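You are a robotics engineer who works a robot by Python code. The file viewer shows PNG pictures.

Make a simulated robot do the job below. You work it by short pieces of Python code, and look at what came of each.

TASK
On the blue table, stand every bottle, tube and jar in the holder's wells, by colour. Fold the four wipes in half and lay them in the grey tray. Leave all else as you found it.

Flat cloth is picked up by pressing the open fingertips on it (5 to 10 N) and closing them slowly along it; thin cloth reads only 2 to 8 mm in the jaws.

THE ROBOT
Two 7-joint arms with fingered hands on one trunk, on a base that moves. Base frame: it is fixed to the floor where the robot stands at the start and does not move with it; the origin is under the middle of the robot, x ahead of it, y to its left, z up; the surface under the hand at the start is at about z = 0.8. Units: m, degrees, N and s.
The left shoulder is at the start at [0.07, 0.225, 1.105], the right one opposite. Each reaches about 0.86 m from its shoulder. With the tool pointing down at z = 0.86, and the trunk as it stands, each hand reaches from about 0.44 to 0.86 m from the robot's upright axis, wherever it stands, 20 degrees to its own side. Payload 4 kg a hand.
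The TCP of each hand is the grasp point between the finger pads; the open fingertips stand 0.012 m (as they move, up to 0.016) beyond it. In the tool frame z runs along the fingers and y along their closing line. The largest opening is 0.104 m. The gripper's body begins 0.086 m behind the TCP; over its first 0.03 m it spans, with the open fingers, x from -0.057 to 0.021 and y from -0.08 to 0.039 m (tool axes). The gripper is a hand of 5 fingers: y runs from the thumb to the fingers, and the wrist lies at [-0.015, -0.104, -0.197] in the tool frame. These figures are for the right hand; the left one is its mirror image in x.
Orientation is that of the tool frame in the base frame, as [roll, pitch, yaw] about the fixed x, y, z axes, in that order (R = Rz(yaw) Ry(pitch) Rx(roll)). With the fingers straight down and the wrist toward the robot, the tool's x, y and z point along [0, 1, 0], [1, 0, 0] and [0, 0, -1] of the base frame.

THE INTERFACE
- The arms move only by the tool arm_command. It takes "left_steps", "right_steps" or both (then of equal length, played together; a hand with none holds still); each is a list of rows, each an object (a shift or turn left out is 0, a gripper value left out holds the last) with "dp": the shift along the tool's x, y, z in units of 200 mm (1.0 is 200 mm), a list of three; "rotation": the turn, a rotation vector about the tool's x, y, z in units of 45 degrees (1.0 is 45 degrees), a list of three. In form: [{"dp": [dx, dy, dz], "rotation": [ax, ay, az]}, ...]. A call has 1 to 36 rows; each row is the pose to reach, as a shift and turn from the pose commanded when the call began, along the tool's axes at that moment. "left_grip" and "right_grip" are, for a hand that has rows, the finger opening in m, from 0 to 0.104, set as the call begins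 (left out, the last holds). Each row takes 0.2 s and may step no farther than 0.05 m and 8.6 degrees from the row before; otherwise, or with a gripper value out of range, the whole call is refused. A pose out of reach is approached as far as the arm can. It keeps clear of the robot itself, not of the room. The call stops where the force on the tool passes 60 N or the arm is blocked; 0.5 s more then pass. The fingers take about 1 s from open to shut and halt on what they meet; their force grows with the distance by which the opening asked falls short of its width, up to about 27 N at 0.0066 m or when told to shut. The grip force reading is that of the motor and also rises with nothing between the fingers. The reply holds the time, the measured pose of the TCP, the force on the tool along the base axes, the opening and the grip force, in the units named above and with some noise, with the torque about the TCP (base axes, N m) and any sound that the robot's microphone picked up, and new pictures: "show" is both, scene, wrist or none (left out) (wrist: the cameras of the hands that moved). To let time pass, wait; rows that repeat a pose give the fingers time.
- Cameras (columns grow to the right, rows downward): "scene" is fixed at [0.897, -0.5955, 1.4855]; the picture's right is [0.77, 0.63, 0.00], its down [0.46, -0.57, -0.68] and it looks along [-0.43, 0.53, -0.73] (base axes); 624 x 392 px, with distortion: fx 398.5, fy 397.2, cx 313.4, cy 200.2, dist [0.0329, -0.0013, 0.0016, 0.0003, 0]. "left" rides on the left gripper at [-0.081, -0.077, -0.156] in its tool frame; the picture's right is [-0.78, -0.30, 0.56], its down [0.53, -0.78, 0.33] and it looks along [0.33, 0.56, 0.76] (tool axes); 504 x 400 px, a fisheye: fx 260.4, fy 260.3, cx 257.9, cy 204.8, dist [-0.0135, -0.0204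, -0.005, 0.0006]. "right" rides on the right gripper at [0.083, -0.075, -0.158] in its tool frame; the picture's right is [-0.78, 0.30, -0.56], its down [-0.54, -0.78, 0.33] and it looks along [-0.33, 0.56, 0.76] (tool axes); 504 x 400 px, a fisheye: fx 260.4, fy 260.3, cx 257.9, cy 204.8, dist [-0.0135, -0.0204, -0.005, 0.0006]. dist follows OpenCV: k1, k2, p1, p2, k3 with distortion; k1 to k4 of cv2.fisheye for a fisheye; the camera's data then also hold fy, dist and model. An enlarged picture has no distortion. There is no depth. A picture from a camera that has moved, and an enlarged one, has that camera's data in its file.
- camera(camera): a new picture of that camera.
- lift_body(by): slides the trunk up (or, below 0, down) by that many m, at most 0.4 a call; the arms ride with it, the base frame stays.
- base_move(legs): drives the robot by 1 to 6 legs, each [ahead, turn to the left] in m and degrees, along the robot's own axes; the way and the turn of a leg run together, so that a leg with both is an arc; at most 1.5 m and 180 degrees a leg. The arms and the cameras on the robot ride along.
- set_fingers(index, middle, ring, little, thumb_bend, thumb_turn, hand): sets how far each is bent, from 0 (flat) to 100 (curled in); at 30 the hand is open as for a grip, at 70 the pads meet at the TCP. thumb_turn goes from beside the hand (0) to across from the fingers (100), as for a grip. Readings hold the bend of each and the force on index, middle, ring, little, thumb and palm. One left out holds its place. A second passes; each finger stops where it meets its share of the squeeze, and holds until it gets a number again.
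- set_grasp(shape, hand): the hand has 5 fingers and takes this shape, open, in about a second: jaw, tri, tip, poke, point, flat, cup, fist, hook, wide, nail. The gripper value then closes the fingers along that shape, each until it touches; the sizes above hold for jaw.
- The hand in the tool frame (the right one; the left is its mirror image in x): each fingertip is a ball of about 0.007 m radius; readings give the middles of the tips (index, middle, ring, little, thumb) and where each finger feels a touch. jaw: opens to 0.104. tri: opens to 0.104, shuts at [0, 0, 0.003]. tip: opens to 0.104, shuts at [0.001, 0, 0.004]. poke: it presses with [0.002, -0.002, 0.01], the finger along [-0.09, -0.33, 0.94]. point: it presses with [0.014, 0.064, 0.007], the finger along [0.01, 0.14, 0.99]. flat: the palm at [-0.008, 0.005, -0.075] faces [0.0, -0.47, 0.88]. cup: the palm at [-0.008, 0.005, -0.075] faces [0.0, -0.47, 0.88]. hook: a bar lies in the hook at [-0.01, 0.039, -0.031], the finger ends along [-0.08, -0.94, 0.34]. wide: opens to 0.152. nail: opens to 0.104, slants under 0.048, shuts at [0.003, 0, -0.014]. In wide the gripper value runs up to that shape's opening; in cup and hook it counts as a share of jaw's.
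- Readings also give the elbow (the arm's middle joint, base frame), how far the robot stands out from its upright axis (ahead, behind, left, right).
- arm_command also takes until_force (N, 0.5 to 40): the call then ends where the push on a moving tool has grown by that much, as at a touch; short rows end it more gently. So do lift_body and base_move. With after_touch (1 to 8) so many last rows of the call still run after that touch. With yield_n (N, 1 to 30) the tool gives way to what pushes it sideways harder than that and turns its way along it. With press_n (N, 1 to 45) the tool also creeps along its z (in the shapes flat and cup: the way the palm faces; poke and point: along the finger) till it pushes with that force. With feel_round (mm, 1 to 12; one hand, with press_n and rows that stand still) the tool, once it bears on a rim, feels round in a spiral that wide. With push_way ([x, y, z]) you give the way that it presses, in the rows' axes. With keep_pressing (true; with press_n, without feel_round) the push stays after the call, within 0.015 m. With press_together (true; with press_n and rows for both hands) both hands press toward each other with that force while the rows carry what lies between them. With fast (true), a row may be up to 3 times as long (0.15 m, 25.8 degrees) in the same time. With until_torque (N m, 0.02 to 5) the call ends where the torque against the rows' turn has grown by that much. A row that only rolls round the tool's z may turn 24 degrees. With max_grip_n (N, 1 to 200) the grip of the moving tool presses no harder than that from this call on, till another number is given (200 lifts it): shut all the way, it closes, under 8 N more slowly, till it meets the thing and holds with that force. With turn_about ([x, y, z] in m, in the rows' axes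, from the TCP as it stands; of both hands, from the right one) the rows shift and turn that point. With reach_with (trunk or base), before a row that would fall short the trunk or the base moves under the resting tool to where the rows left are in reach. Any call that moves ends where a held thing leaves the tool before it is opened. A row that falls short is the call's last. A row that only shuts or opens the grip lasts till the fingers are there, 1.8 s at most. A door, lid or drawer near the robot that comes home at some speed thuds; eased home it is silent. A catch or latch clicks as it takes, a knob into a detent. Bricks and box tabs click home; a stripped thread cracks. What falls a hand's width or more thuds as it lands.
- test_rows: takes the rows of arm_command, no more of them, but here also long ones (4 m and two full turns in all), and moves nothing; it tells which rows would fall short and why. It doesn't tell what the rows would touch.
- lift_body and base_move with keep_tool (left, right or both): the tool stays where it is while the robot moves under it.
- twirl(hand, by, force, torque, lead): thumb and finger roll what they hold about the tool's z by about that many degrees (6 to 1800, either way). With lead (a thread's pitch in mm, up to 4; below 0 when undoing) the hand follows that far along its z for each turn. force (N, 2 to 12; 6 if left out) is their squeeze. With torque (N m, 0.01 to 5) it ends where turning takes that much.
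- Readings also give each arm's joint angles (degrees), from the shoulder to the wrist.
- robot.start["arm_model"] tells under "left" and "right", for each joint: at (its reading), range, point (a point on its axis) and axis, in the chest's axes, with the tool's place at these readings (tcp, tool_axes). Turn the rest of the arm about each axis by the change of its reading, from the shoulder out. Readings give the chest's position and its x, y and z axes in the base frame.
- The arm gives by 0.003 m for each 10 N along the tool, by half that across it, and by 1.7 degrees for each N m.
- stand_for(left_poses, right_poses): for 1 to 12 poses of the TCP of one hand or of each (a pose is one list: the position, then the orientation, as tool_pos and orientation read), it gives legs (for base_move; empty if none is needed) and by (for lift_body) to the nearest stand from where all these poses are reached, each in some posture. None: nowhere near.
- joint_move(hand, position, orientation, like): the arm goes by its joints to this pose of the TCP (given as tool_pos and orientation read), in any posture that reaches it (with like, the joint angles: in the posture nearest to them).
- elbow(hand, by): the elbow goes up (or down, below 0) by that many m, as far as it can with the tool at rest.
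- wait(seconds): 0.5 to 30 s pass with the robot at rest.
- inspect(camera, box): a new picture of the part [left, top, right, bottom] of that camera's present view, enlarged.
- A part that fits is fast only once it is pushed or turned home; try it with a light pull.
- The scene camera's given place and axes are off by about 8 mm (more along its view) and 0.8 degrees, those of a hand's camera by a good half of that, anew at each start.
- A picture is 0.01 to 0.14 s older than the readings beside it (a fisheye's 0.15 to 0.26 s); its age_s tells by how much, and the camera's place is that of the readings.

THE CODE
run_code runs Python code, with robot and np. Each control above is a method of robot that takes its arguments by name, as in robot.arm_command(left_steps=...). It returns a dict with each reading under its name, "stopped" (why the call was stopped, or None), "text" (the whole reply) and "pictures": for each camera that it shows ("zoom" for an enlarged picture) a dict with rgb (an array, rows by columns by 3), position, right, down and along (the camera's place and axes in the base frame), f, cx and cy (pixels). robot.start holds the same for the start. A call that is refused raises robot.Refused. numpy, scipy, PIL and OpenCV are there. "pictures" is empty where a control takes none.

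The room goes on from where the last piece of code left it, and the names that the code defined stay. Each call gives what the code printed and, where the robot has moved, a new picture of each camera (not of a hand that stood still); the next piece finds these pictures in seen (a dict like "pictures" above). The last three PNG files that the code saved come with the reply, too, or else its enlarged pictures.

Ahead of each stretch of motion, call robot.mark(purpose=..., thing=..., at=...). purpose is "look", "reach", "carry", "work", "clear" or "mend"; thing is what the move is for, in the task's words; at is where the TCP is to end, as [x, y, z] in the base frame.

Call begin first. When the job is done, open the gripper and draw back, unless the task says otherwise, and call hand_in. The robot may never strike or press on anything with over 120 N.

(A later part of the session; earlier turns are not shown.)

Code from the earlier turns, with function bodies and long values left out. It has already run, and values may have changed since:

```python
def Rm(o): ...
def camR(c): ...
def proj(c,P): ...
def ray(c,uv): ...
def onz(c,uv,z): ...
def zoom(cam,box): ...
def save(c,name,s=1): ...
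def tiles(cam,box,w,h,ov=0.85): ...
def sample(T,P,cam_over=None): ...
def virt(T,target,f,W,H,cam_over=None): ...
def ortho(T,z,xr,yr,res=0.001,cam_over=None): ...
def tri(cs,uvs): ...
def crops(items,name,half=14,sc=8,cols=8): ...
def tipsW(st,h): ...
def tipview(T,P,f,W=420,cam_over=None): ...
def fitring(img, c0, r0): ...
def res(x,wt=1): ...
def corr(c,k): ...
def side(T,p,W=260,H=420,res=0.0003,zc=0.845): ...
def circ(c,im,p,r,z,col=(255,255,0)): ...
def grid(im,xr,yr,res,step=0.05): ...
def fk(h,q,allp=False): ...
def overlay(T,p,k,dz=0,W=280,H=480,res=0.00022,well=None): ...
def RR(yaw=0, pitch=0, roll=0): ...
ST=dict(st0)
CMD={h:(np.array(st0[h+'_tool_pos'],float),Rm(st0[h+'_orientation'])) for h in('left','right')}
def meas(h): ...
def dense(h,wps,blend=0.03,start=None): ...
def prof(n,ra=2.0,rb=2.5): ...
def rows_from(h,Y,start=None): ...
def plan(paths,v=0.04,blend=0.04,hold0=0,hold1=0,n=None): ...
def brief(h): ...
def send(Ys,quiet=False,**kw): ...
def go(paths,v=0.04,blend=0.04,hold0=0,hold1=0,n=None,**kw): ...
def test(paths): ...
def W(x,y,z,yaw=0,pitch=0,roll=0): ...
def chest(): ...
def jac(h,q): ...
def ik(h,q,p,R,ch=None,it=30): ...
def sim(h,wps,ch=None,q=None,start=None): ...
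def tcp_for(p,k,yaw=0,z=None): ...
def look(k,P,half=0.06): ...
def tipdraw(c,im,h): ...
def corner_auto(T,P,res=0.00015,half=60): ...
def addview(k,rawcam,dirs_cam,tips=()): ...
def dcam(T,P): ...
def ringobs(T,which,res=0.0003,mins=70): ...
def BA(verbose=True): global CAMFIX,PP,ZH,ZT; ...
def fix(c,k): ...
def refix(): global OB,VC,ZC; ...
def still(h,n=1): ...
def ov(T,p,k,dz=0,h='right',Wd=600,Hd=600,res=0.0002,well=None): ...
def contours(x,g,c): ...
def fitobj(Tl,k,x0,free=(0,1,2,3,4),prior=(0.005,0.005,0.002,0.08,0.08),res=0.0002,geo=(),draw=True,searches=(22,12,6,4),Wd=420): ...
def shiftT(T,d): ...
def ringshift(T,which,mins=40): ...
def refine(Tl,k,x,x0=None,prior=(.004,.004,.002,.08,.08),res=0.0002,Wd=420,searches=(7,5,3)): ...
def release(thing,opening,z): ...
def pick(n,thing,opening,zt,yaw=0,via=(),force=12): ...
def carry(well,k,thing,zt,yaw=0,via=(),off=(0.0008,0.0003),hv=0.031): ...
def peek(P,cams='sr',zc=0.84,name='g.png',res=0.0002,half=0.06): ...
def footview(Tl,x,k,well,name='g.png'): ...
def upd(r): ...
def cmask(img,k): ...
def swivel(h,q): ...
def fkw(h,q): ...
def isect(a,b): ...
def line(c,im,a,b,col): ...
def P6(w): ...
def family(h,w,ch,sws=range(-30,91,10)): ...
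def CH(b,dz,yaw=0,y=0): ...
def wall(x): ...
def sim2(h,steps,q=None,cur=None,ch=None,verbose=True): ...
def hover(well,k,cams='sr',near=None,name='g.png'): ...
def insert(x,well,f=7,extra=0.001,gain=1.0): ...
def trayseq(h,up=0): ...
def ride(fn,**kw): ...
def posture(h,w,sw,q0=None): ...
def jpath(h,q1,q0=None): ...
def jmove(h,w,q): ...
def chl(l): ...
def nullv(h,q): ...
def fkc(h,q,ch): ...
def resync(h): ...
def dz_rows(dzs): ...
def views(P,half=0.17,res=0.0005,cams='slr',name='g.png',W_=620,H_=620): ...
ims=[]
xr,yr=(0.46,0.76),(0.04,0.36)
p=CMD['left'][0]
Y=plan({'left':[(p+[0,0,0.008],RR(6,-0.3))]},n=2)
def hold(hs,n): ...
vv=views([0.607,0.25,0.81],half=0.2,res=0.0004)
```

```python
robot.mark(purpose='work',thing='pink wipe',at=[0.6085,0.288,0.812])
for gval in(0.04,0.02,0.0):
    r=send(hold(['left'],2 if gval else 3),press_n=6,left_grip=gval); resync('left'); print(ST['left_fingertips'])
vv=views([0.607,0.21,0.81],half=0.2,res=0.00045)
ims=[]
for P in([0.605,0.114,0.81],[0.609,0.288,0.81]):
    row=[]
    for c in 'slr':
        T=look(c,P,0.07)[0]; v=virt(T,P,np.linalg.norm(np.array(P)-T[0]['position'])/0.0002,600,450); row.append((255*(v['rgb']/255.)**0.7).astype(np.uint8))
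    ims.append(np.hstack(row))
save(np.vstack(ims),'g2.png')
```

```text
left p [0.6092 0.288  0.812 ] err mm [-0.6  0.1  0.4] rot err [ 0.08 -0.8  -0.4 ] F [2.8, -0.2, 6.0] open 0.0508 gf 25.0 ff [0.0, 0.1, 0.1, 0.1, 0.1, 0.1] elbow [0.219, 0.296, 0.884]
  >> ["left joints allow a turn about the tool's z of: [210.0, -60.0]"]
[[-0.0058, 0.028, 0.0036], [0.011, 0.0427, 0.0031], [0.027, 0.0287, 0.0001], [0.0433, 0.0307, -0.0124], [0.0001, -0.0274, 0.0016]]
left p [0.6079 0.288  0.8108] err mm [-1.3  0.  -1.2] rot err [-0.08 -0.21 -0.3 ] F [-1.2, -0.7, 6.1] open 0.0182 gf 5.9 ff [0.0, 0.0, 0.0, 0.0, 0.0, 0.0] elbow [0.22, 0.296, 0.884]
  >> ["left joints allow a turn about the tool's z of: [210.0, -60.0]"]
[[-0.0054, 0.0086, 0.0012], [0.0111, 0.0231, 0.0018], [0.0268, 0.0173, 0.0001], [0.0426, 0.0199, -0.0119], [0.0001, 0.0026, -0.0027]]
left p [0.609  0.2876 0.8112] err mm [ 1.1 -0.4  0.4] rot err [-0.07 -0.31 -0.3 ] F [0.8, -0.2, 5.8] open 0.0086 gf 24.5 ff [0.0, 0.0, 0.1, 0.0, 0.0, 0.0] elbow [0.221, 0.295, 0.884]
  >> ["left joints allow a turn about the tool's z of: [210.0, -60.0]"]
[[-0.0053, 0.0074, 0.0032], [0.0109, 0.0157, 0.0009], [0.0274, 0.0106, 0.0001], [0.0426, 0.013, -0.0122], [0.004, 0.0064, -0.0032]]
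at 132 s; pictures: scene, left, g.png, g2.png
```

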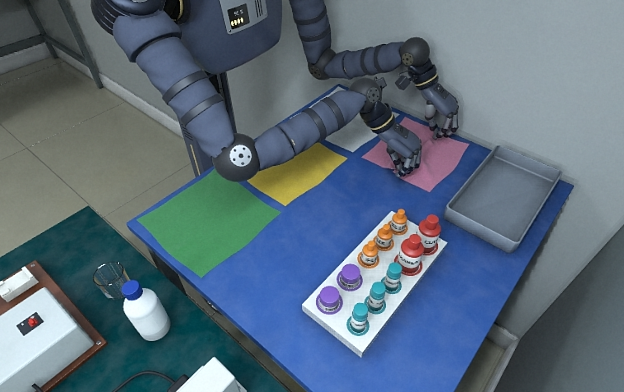

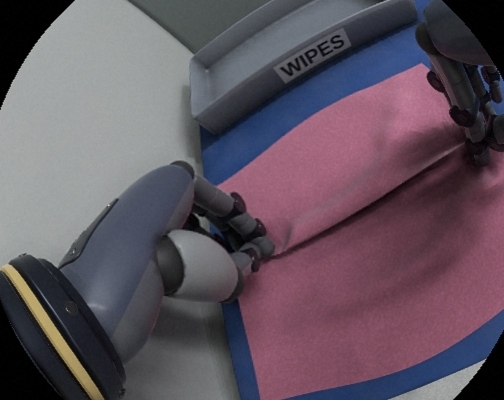

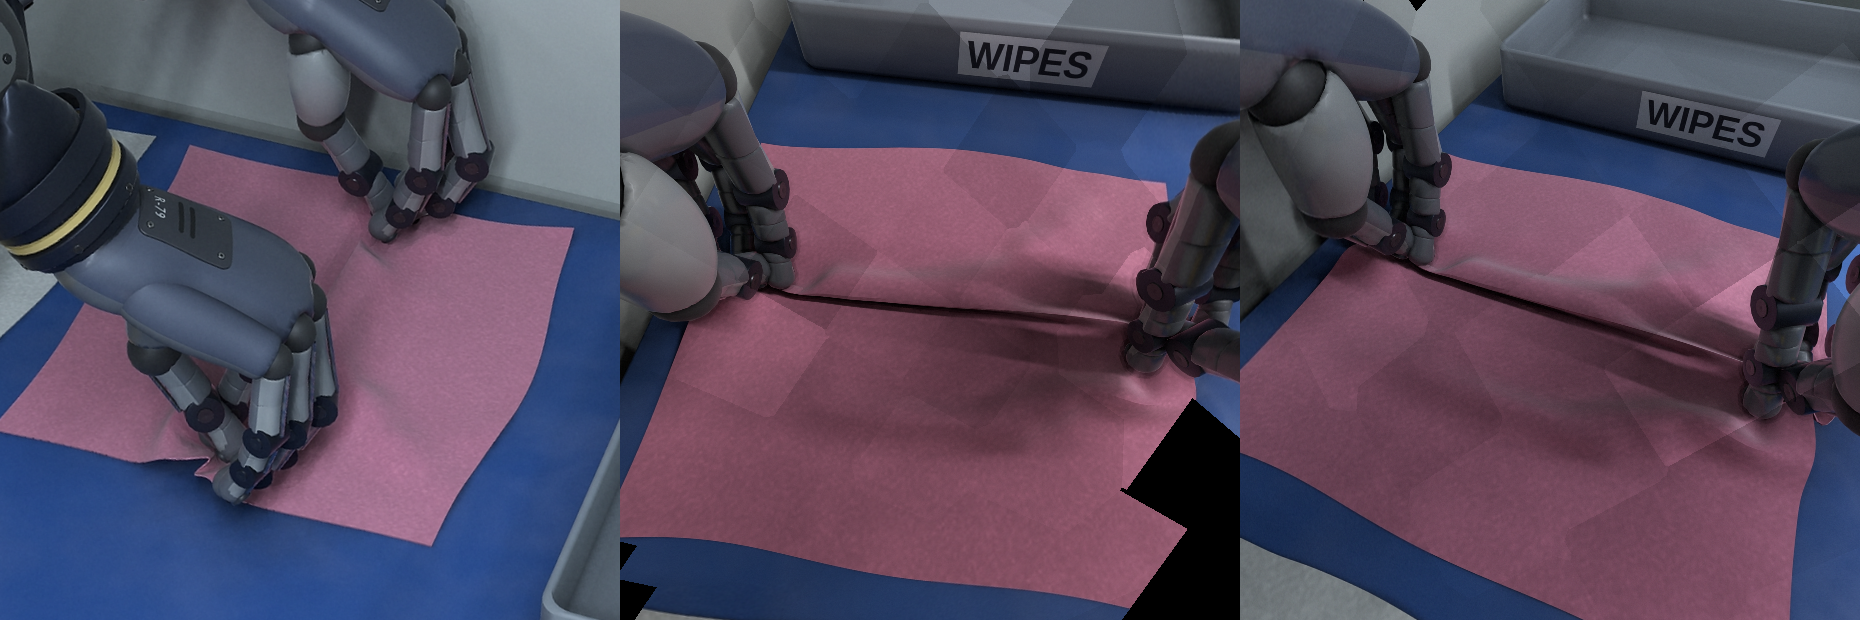

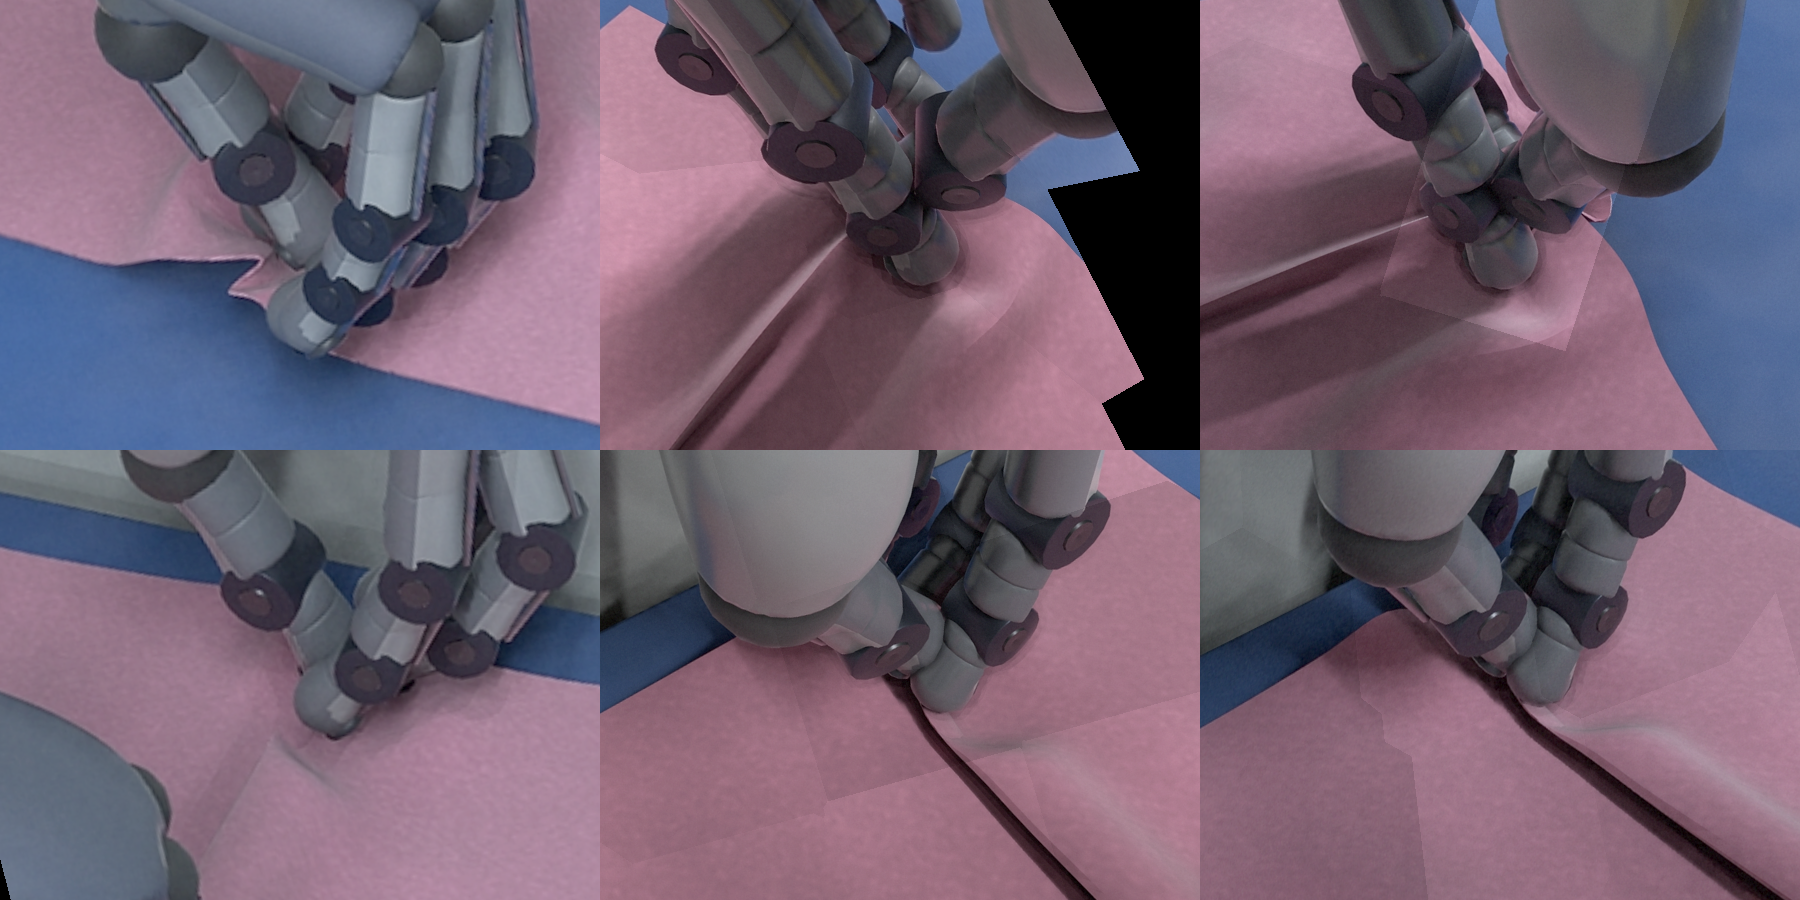

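```python
for h in CMD: resync(h)
robot.mark(purpose='work',thing='pink wipe',at=[0.605,0.114,0.83])
r=send(dz_rows([0.004,0.010,0.016,0.02]))
print(ST['left_fingertips'],ST['right_fingertips'],ST['left_joint angles'])
def closeups(name='g2.png',res=0.00022):
    ims=[]
    for h in('right','left'):
        P=meas(h)[0]-[0,0,0.005]; row=[]
        for c in 'slr':
            try:
                T=look(c,P,0.08)[0]; v=virt(T,P,np.linalg.norm(np.array(P)-T[0]['position'])/res,560,420); row.append((255*(v['rgb']/255.)**0.7).astype(np.uint8))
            except Exception: row.append(np.zeros((420,560,3),np.uint8))
        ims.append(np.hstack(row))
    save(np.vstack(ims),name)
closeups()
```

```text
left p [0.6083 0.2883 0.8232] err mm [-0.7  0.7 -8. ] rot err [-0.11  0.09 -0.3 ] F [0.8, 0.3, 0.2] open 0.0013 gf 0.0 ff [0.0, 0.1, 0.1, 0.0, 0.0, 0.0] elbow [0.226, 0.297, 0.885]
right p [0.6054 0.1138 0.8241] err mm [ 0.2 -0.4 -7. ] rot err [ 0.11 -0.28 -0.1 ] F [0.6, 0.7, 1.2] open 0.0 gf 24.8 ff [0.0, 0.0, 0.0, 0.1, 0.0, 0.0] elbow [0.419, -0.232, 0.976]
STOPPED stopped in row 4 (left hand): the held thing left the tool; the commanded pose is now the measured one
  >> ["left joints allow a turn about the tool's z of: [210.0, -60.0]", "right joints allow a turn about the tool's z of: [50.0, -130.0]", 'stopped in row 4 (left hand): the held thing left the tool; the commanded pose is now the measured one']
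[[-0.0057, 0.0037, 0.0025], [0.011, 0.015, 0.0033], [0.0276, 0.005, 0.0003], [0.0427, 0.0054, -0.0126], [0.0039, 0.0009, -0.0002]] [[0.0047, -0.0049, 0.0004], [-0.0101, 0.0069, 0.0028], [-0.0273, -0.0007, -0.0003], [-0.043, 0.0023, -0.0121], [-0.0042, 0.0024, -0.0023]] [4.7, 12.4, 4.1, 114.7, 9.5, -83.6, 6.6]
at 133 s; pictures: scene, right, left, g2.png
```

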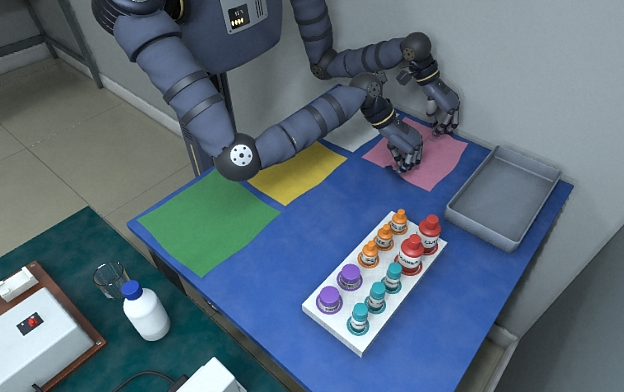

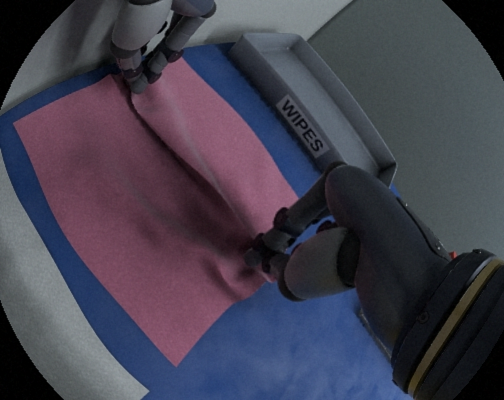

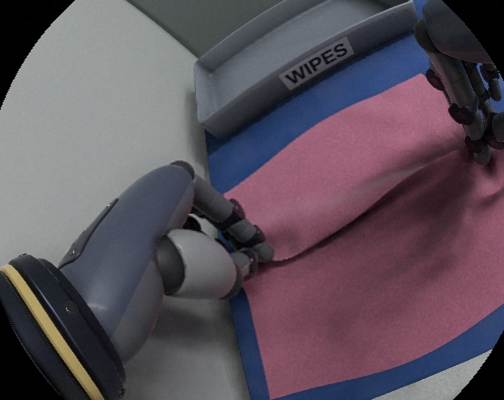

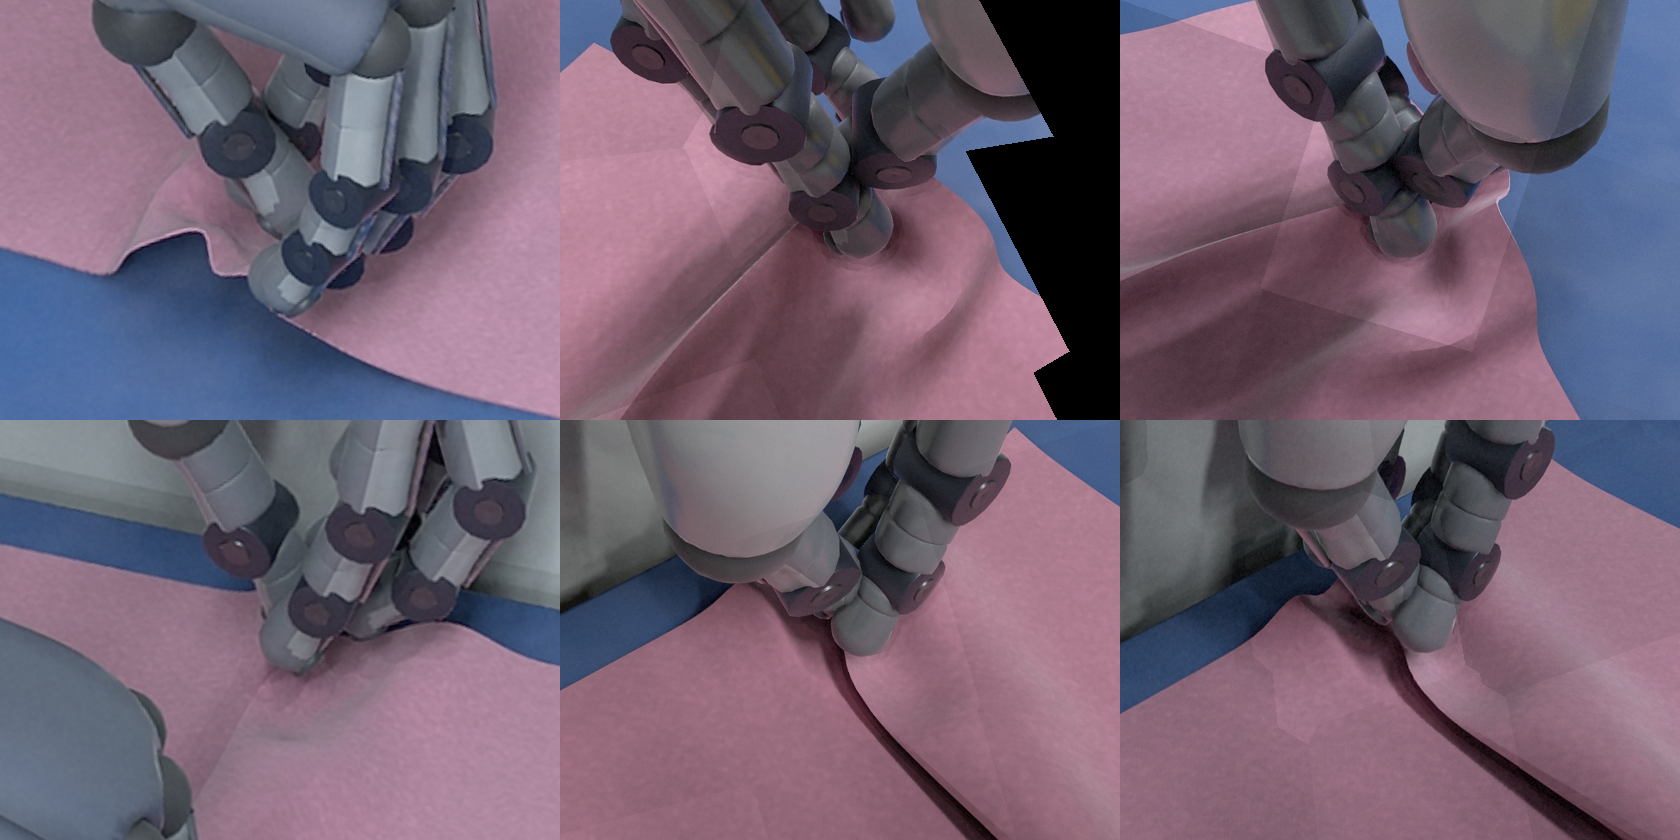

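```python
for h in CMD: resync(h)
r=send(dz_rows([0.005,0.014,0.024,0.03]),left_grip=0.0,max_grip_n=25)
print(ST['left_fingertips'],ST['right_fingertips'],ST['left_joint angles'])
closeups(); vv=views([0.607,0.2,0.83],half=0.2,res=0.00045)
```

```text
left p [0.6087 0.288  0.8533] err mm [ 0.4 -0.3  0.1] rot err [-0.1  -0.01 -0.3 ] F [1.1, 0.4, -2.1] open 0.0 gf 25.0 ff [0.0, 0.1, 0.0, 0.0, 0.1, 0.1] elbow [0.241, 0.301, 0.889]
right p [0.6051 0.1137 0.8543] err mm [-0.3 -0.1  0.2] rot err [ 0.2  -0.24 -0.1 ] F [0.5, -0.6, 1.0] open 0.0 gf 25.1 ff [0.0, 0.1, 0.1, 0.0, 0.0, 0.0] elbow [0.426, -0.231, 0.984]
  >> ["left joints allow a turn about the tool's z of: [220.0, -70.0]", "right joints allow a turn about the tool's z of: [50.0, -140.0]"]
[[-0.0053, 0.0001, 0.0035], [0.0111, 0.0083, 0.0048], [0.0271, 0.0044, 0.001], [0.0427, 0.0054, -0.0126], [0.0044, 0.0027, 0.0009]] [[0.0047, -0.0049, 0.0004], [-0.0101, 0.0069, 0.0028], [-0.0273, -0.0007, -0.0003], [-0.043, 0.0023, -0.0121], [-0.0042, 0.0024, -0.0023]] [7.4, 13.1, 4.3, 117.7, 10.3, -89.3, 7.0]
at 134 s; pictures: scene, right, left, g2.png, g.png
```

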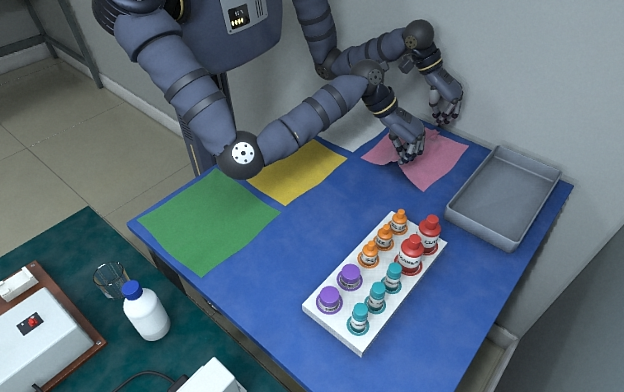

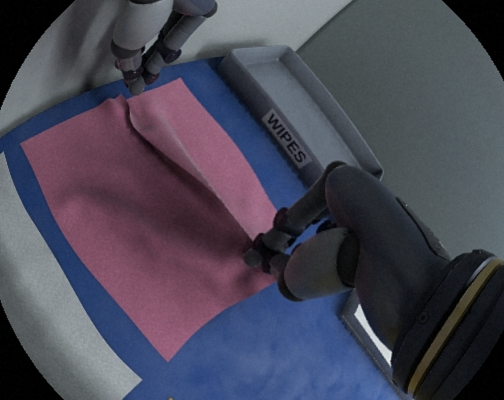

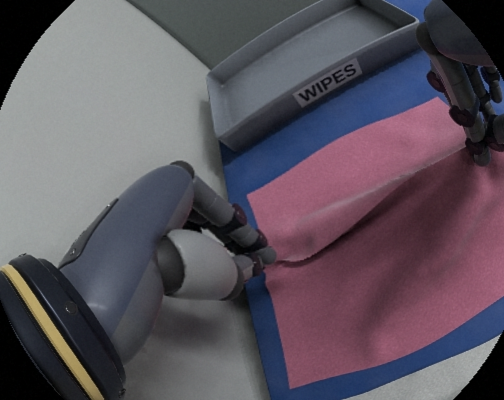

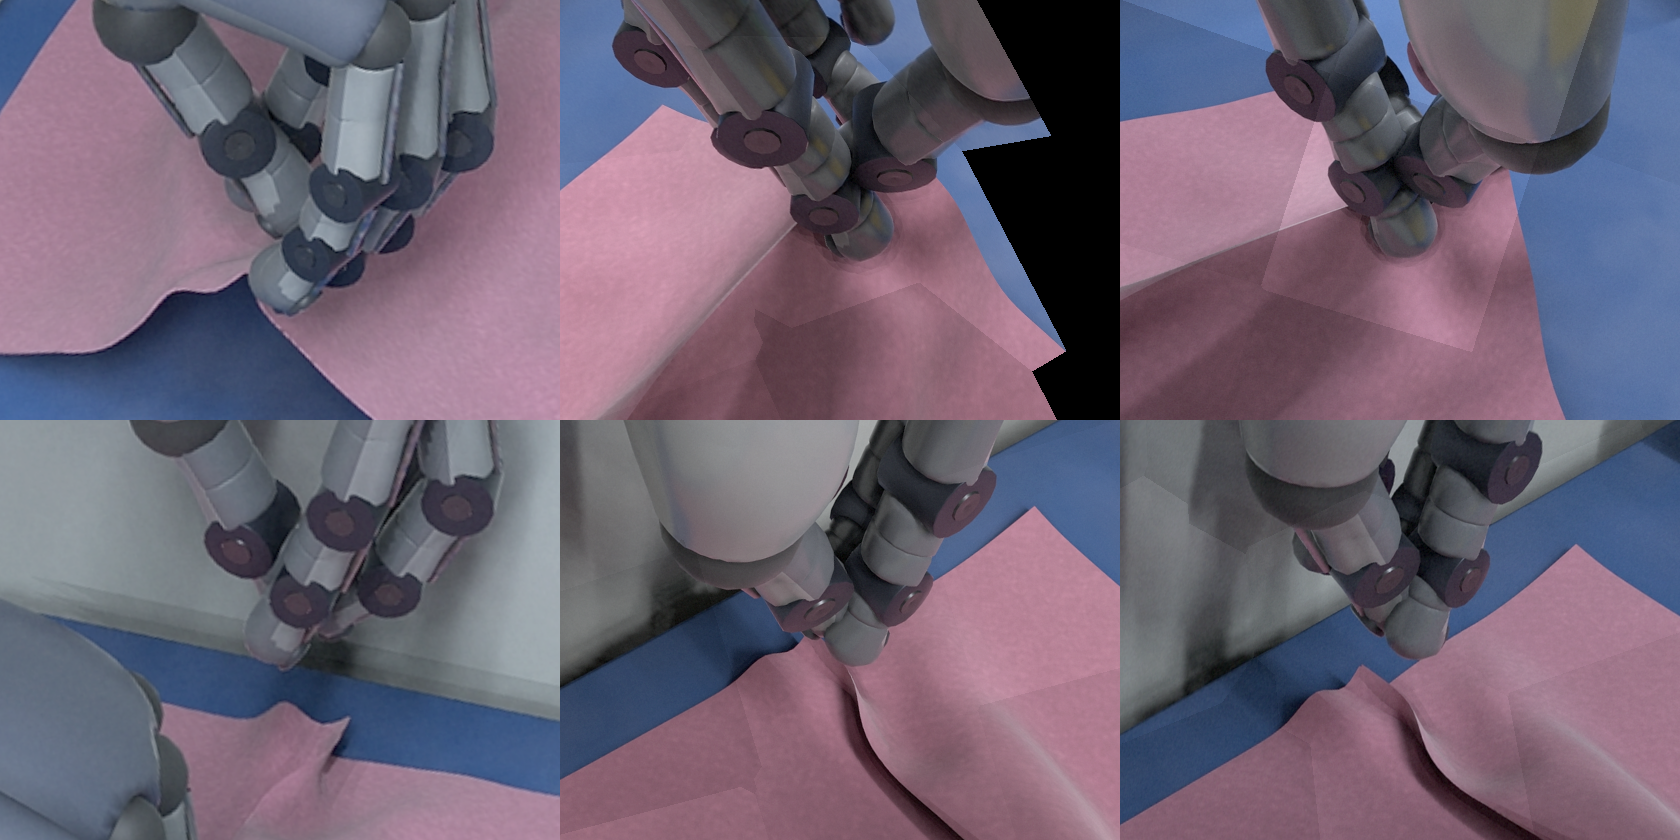

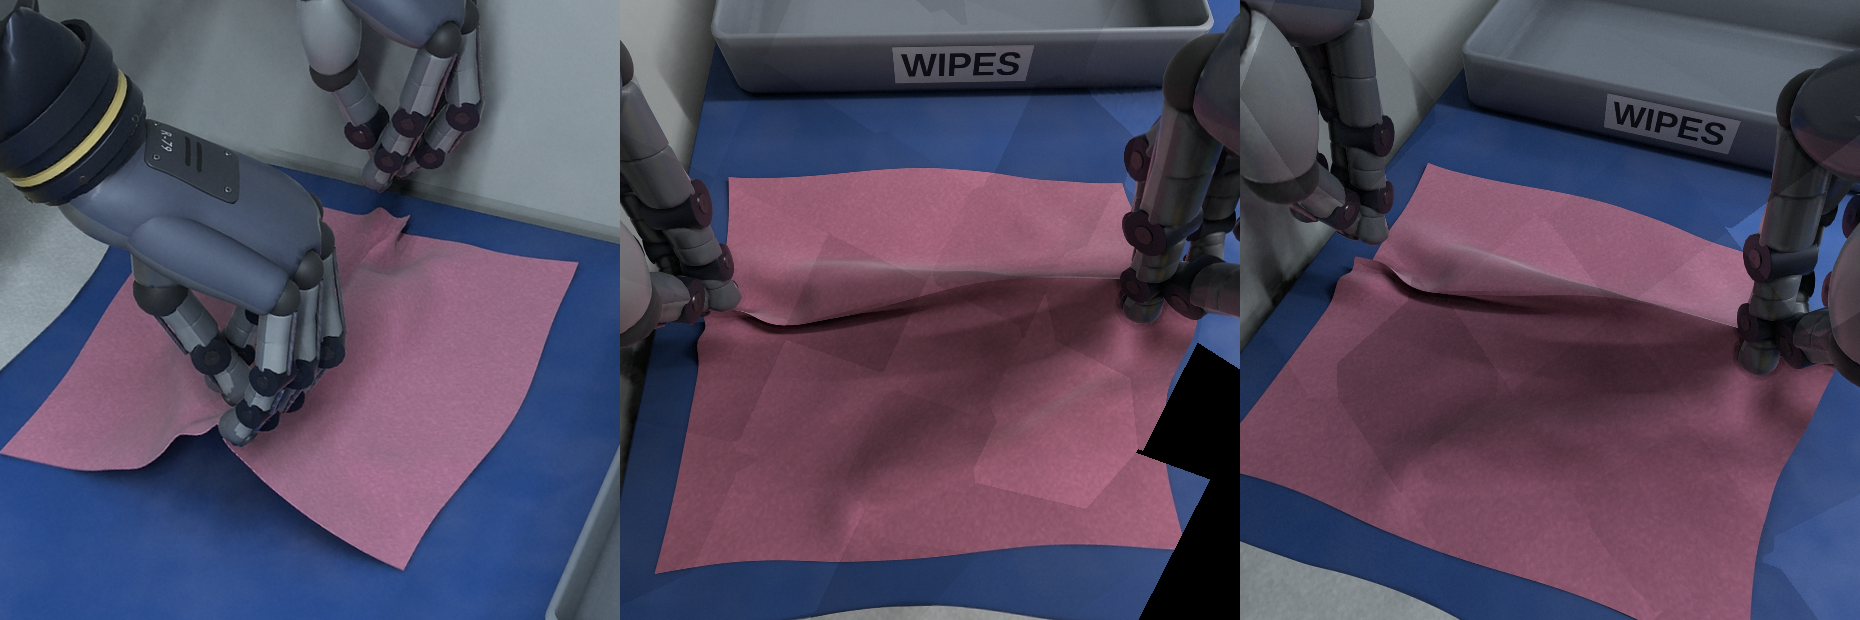

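```python
xr,yr=(0.46,0.76),(0.04,0.36)
save(np.hstack([grid(ortho(vv[c][0],0.801,xr,yr,0.0005),xr,yr,0.0005) for c in 'slr']),'o.png')
P=[0.61,0.28,0.815]; CU={}; ims=[]
for c in 'slr':
    T=look(c,P,0.09)[0]; v=virt(T,P,np.linalg.norm(np.array(P)-T[0]['position'])/0.0002,620,620); CU[c]=v; ims.append((255*(v['rgb']/255.)**0.7).astype(np.uint8))
save(np.hstack(ims),'g.png')
```

```text
at 134 s; pictures: o.png, g.png
```

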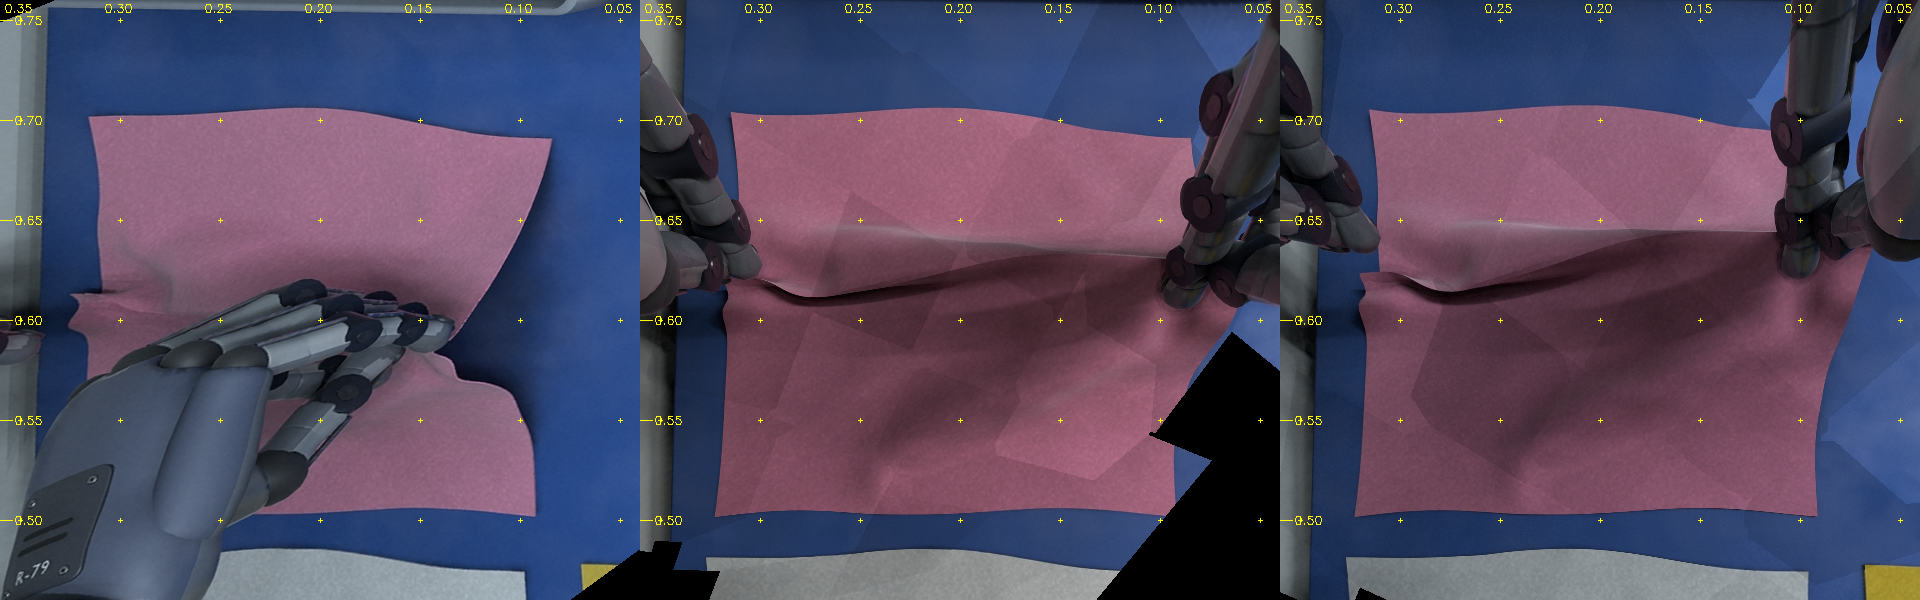

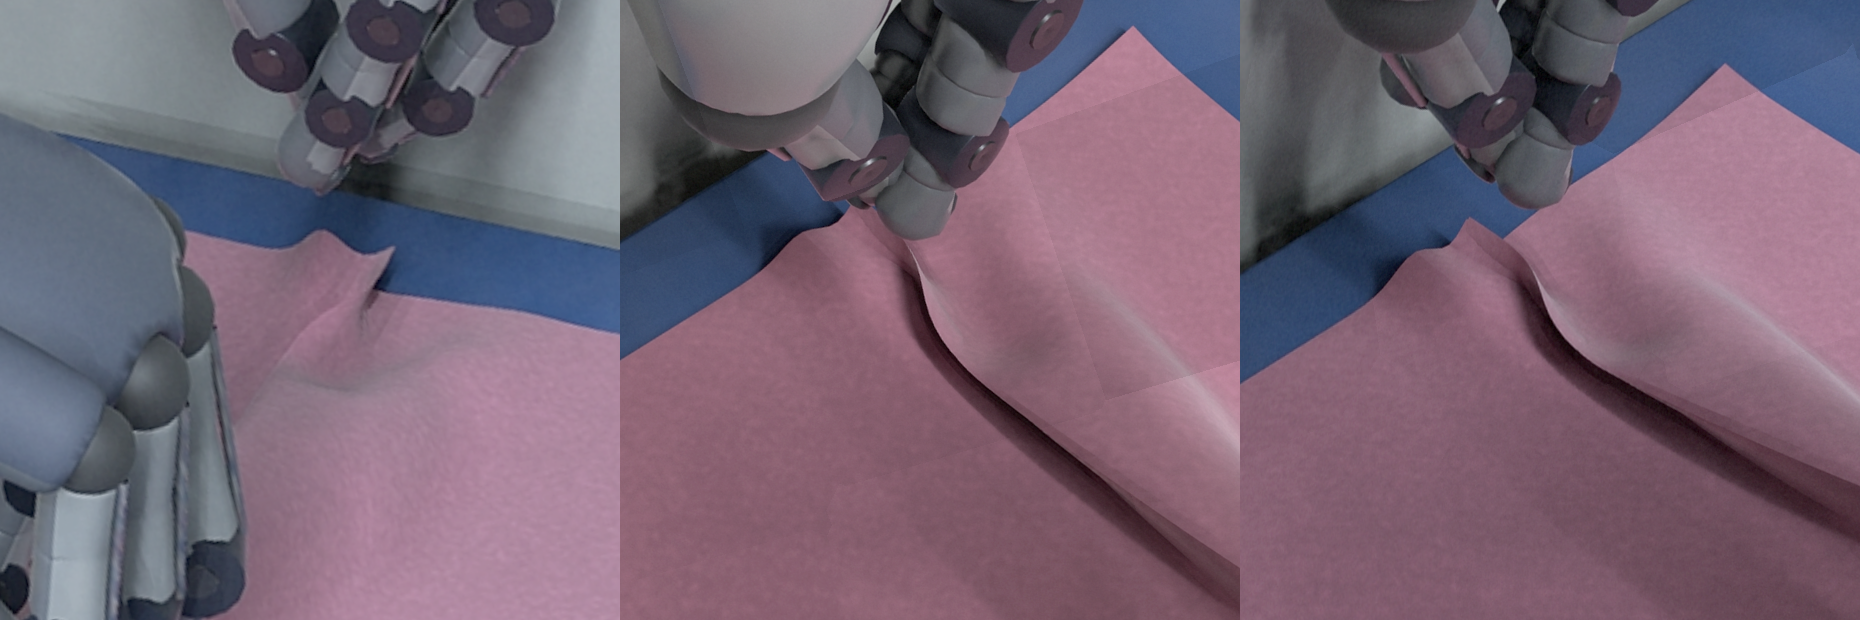

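```python
robot.mark(purpose='mend',thing='pink wipe',at=[0.607,0.286,0.813])
r=go({'left':[W(.607,.286,.8135,6,-0.7)]},n=4,left_grip=0.055)
r=send(hold(['left'],2),press_n=4); resync('left'); print(ST['left_fingertips'])
r=send(hold(['left'],5),press_n=4,left_grip=0.0,max_grip_n=25); resync('left'); print(ST['left_fingertips'])
closeups()
```

```text
left p [0.6072 0.2862 0.8131] err mm [ 0.2  0.2 -0.4] rot err [-0.11  0.09 -0.3 ] F [0.6, 0.3, -0.3] open 0.0535 gf 0.0 ff [0.0, 0.1, 0.1, 0.0, 0.0, 0.0] elbow [0.221, 0.296, 0.884]
  >> ["left joints allow a turn about the tool's z of: [210.0, -60.0]"]
left p [0.607  0.286  0.8121] err mm [ 0.   0.  -1.4] rot err [-0.07 -0.31 -0.3 ] F [1.2, 1.1, 3.7] open 0.0538 gf 0.1 ff [0.1, 0.0, 0.0, 0.1, 0.1, 0.0] elbow [0.219, 0.295, 0.884]
  >> ["left joints allow a turn about the tool's z of: [210.0, -60.0]"]
[[-0.0058, 0.0341, 0.0039], [0.0117, 0.0358, 0.0039], [0.027, 0.035, 0.0001], [0.0433, 0.0367, -0.0119], [-0.0001, -0.0352, 0.0029]]
left p [0.6079 0.286  0.8125] err mm [0.9 0.  0.4] rot err [-0.16 -0.42 -0.3 ] F [2.5, 0.8, 3.9] open 0.0231 gf 0.1 ff [0.0, 0.1, 0.1, 0.0, 0.1, 0.0] elbow [0.22, 0.295, 0.884]
  >> ["left joints allow a turn about the tool's z of: [210.0, -60.0]"]
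[[-0.0057, 0.0303, 0.0045], [0.0106, 0.0149, 0.0043], [0.0272, 0.0088, 0.0003], [0.0425, 0.0106, -0.0119], [0.0004, -0.0155, 0.0027]]
at 139 s; pictures: scene, left, g2.png
```

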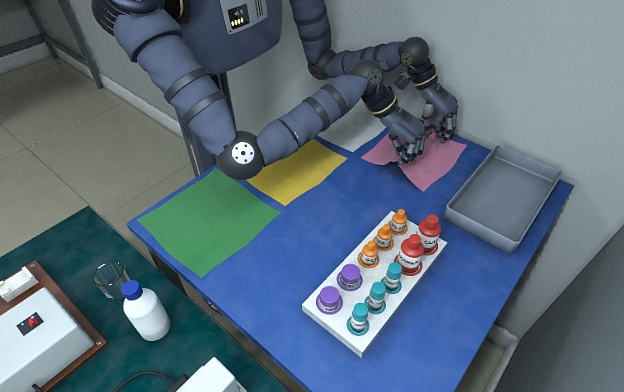

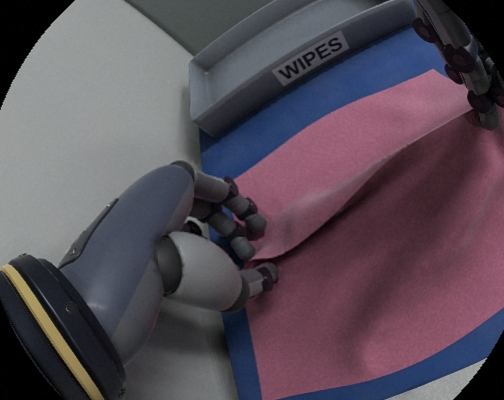

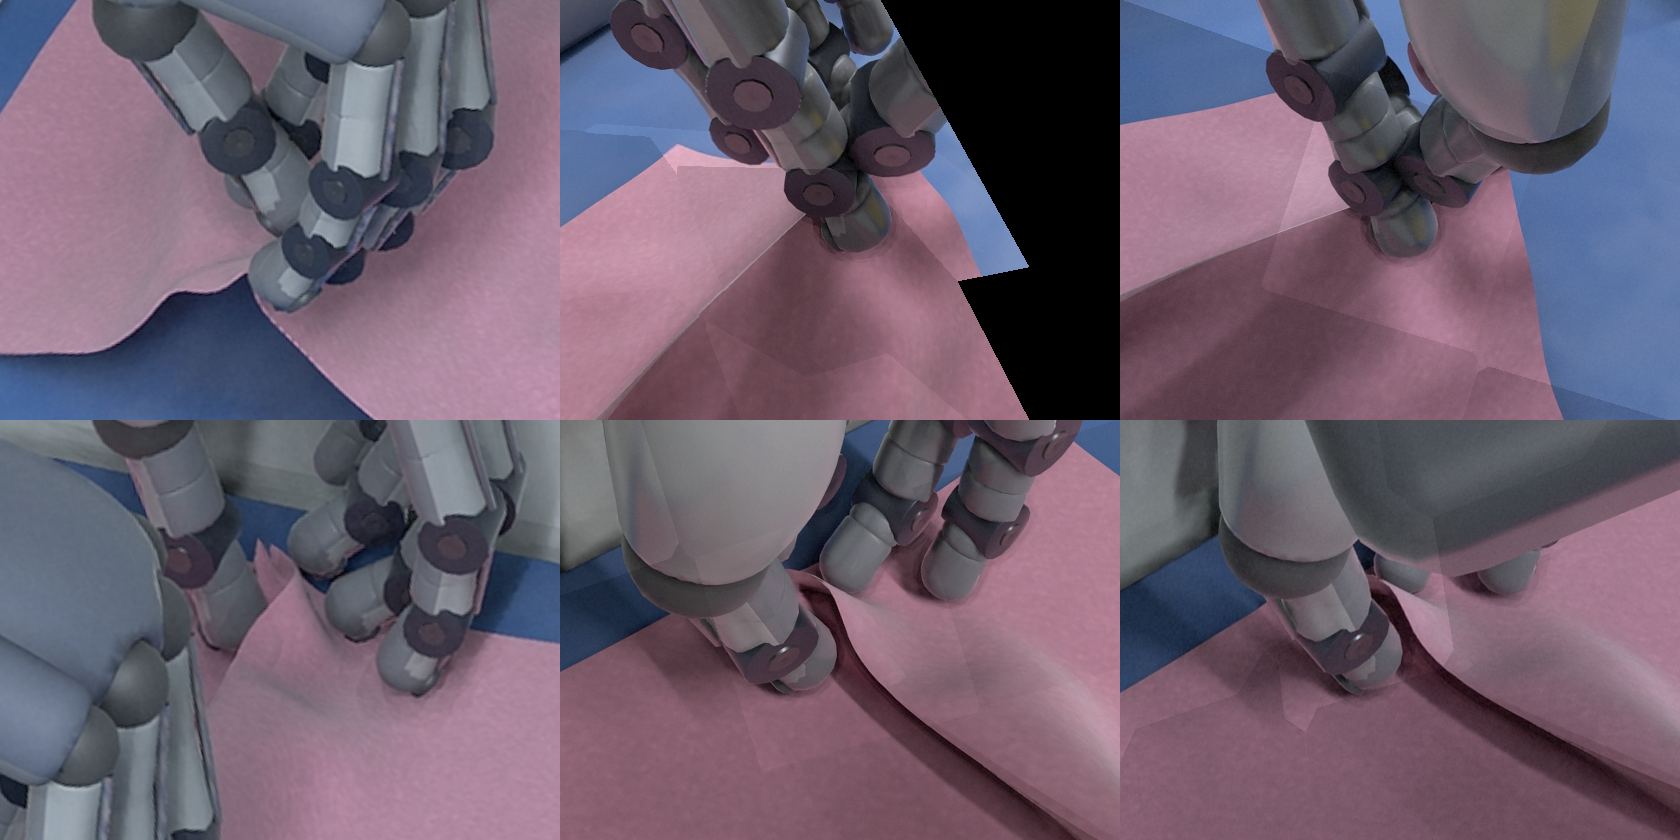

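```python
Y={'left':np.array([np.r_[CMD['left'][0]+[0,0,0.002],0,0,0]]*3)}
r=send(Y,left_grip=0.0,max_grip_n=25); print(ST['left_fingertips'],ST['time'])
closeups()
```

```text
left p [0.6075 0.2864 0.8125] err mm [-0.4  0.4 -2. ] rot err [-0.09 -0.11 -0.3 ] F [1.6, 1.1, 2.4] open 0.0059 gf 25.3 ff [0.1, 0.1, 0.1, 0.0, 0.0, 0.1] elbow [0.221, 0.296, 0.884]
  >> ["left joints allow a turn about the tool's z of: [210.0, -60.0]"]
[[-0.006, 0.0219, 0.0044], [0.0108, 0.0128, 0.0038], [0.0266, 0.0135, 0.0006], [0.0428, 0.0154, -0.0124], [-0.0029, 0.0092, -0.001]] 139.7
at 140 s; pictures: scene, left, g2.png
```

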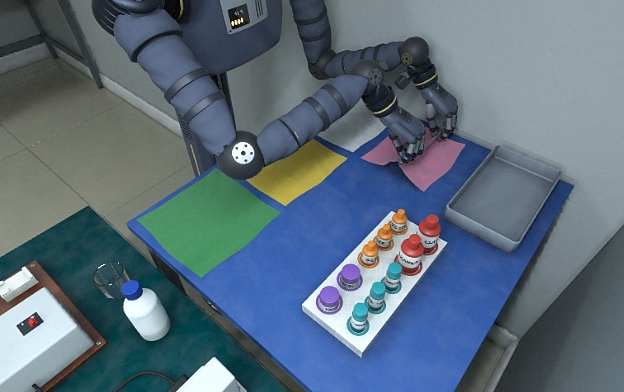

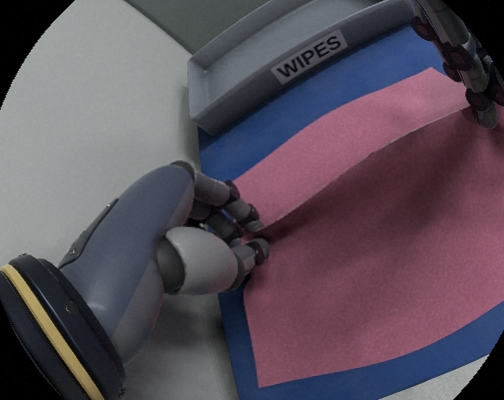

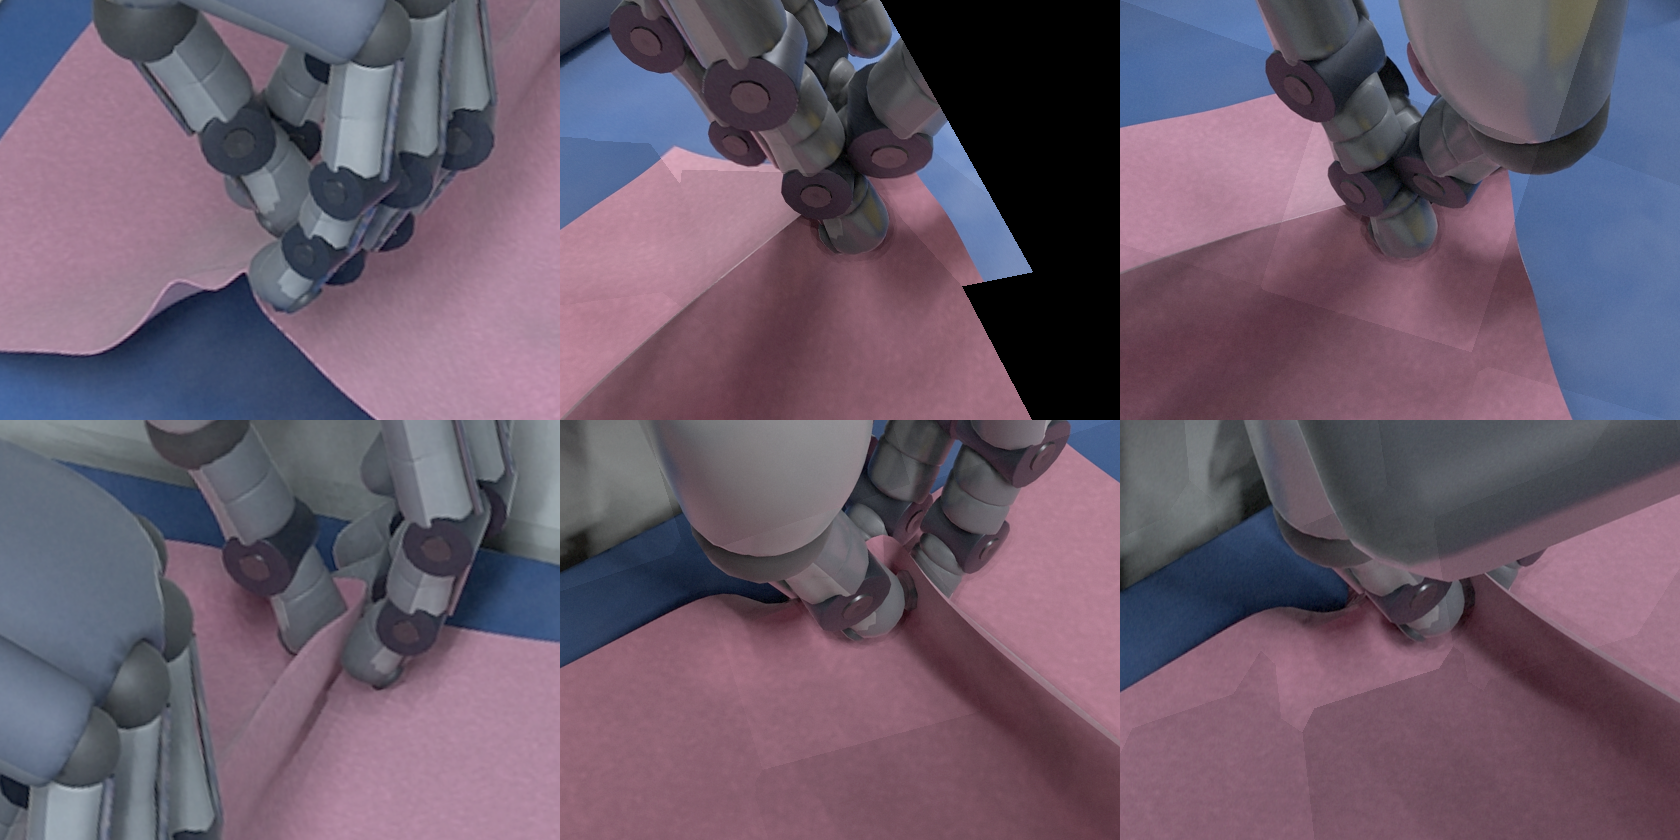

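```python
resync('left'); robot.mark(purpose='work',thing='pink wipe',at=[0.607,0.286,0.853])
def up(h,dzs,**kw):
    r=send({h:np.array([np.r_[CMD[h][0]+[0,0,d],0,0,0] for d in dzs])},**kw); print(ST[h+'_fingertips']); return r
r=up('left',[0.002,0.005])
if not r['stopped']: r=up('left',[0.005,0.015,0.027,0.036])
closeups(); vv=views([0.607,0.2,0.83],half=0.2,res=0.00045)
```

```text
left p [0.6066 0.2861 0.8159] err mm [-0.9 -0.3 -1.6] rot err [-0.11  0.09 -0.3 ] F [0.3, 0.1, -1.1] open 0.0059 gf 25.2 ff [0.1, 0.0, 0.0, 0.0, 0.0, 0.0] elbow [0.222, 0.2961, 0.885]
  >> ["left joints allow a turn about the tool's z of: [210.0, -60.0]"]
[[-0.006, 0.0219, 0.0044], [0.0113, 0.0106, 0.0038], [0.0266, 0.0135, 0.0006], [0.0428, 0.0154, -0.0124], [-0.0029, 0.0092, -0.001]]
left p [0.6068 0.286  0.8525] err mm [-0.7 -0.4 -1. ] rot err [-0.2  -0.02 -0.3 ] F [0.7, -0.1, -1.2] open 0.0059 gf 24.9 ff [0.0, 0.1, 0.1, 0.0, 0.1, 0.1] elbow [0.239, 0.301, 0.888]
  >> ["left joints allow a turn about the tool's z of: [220.0, -70.0]"]
[[-0.006, 0.0219, 0.0044], [0.0123, 0.0092, 0.0042], [0.0266, 0.0135, 0.0006], [0.0428, 0.0154, -0.0124], [-0.0029, 0.0092, -0.001]]
at 142 s; pictures: scene, left, g2.png, g.png
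```

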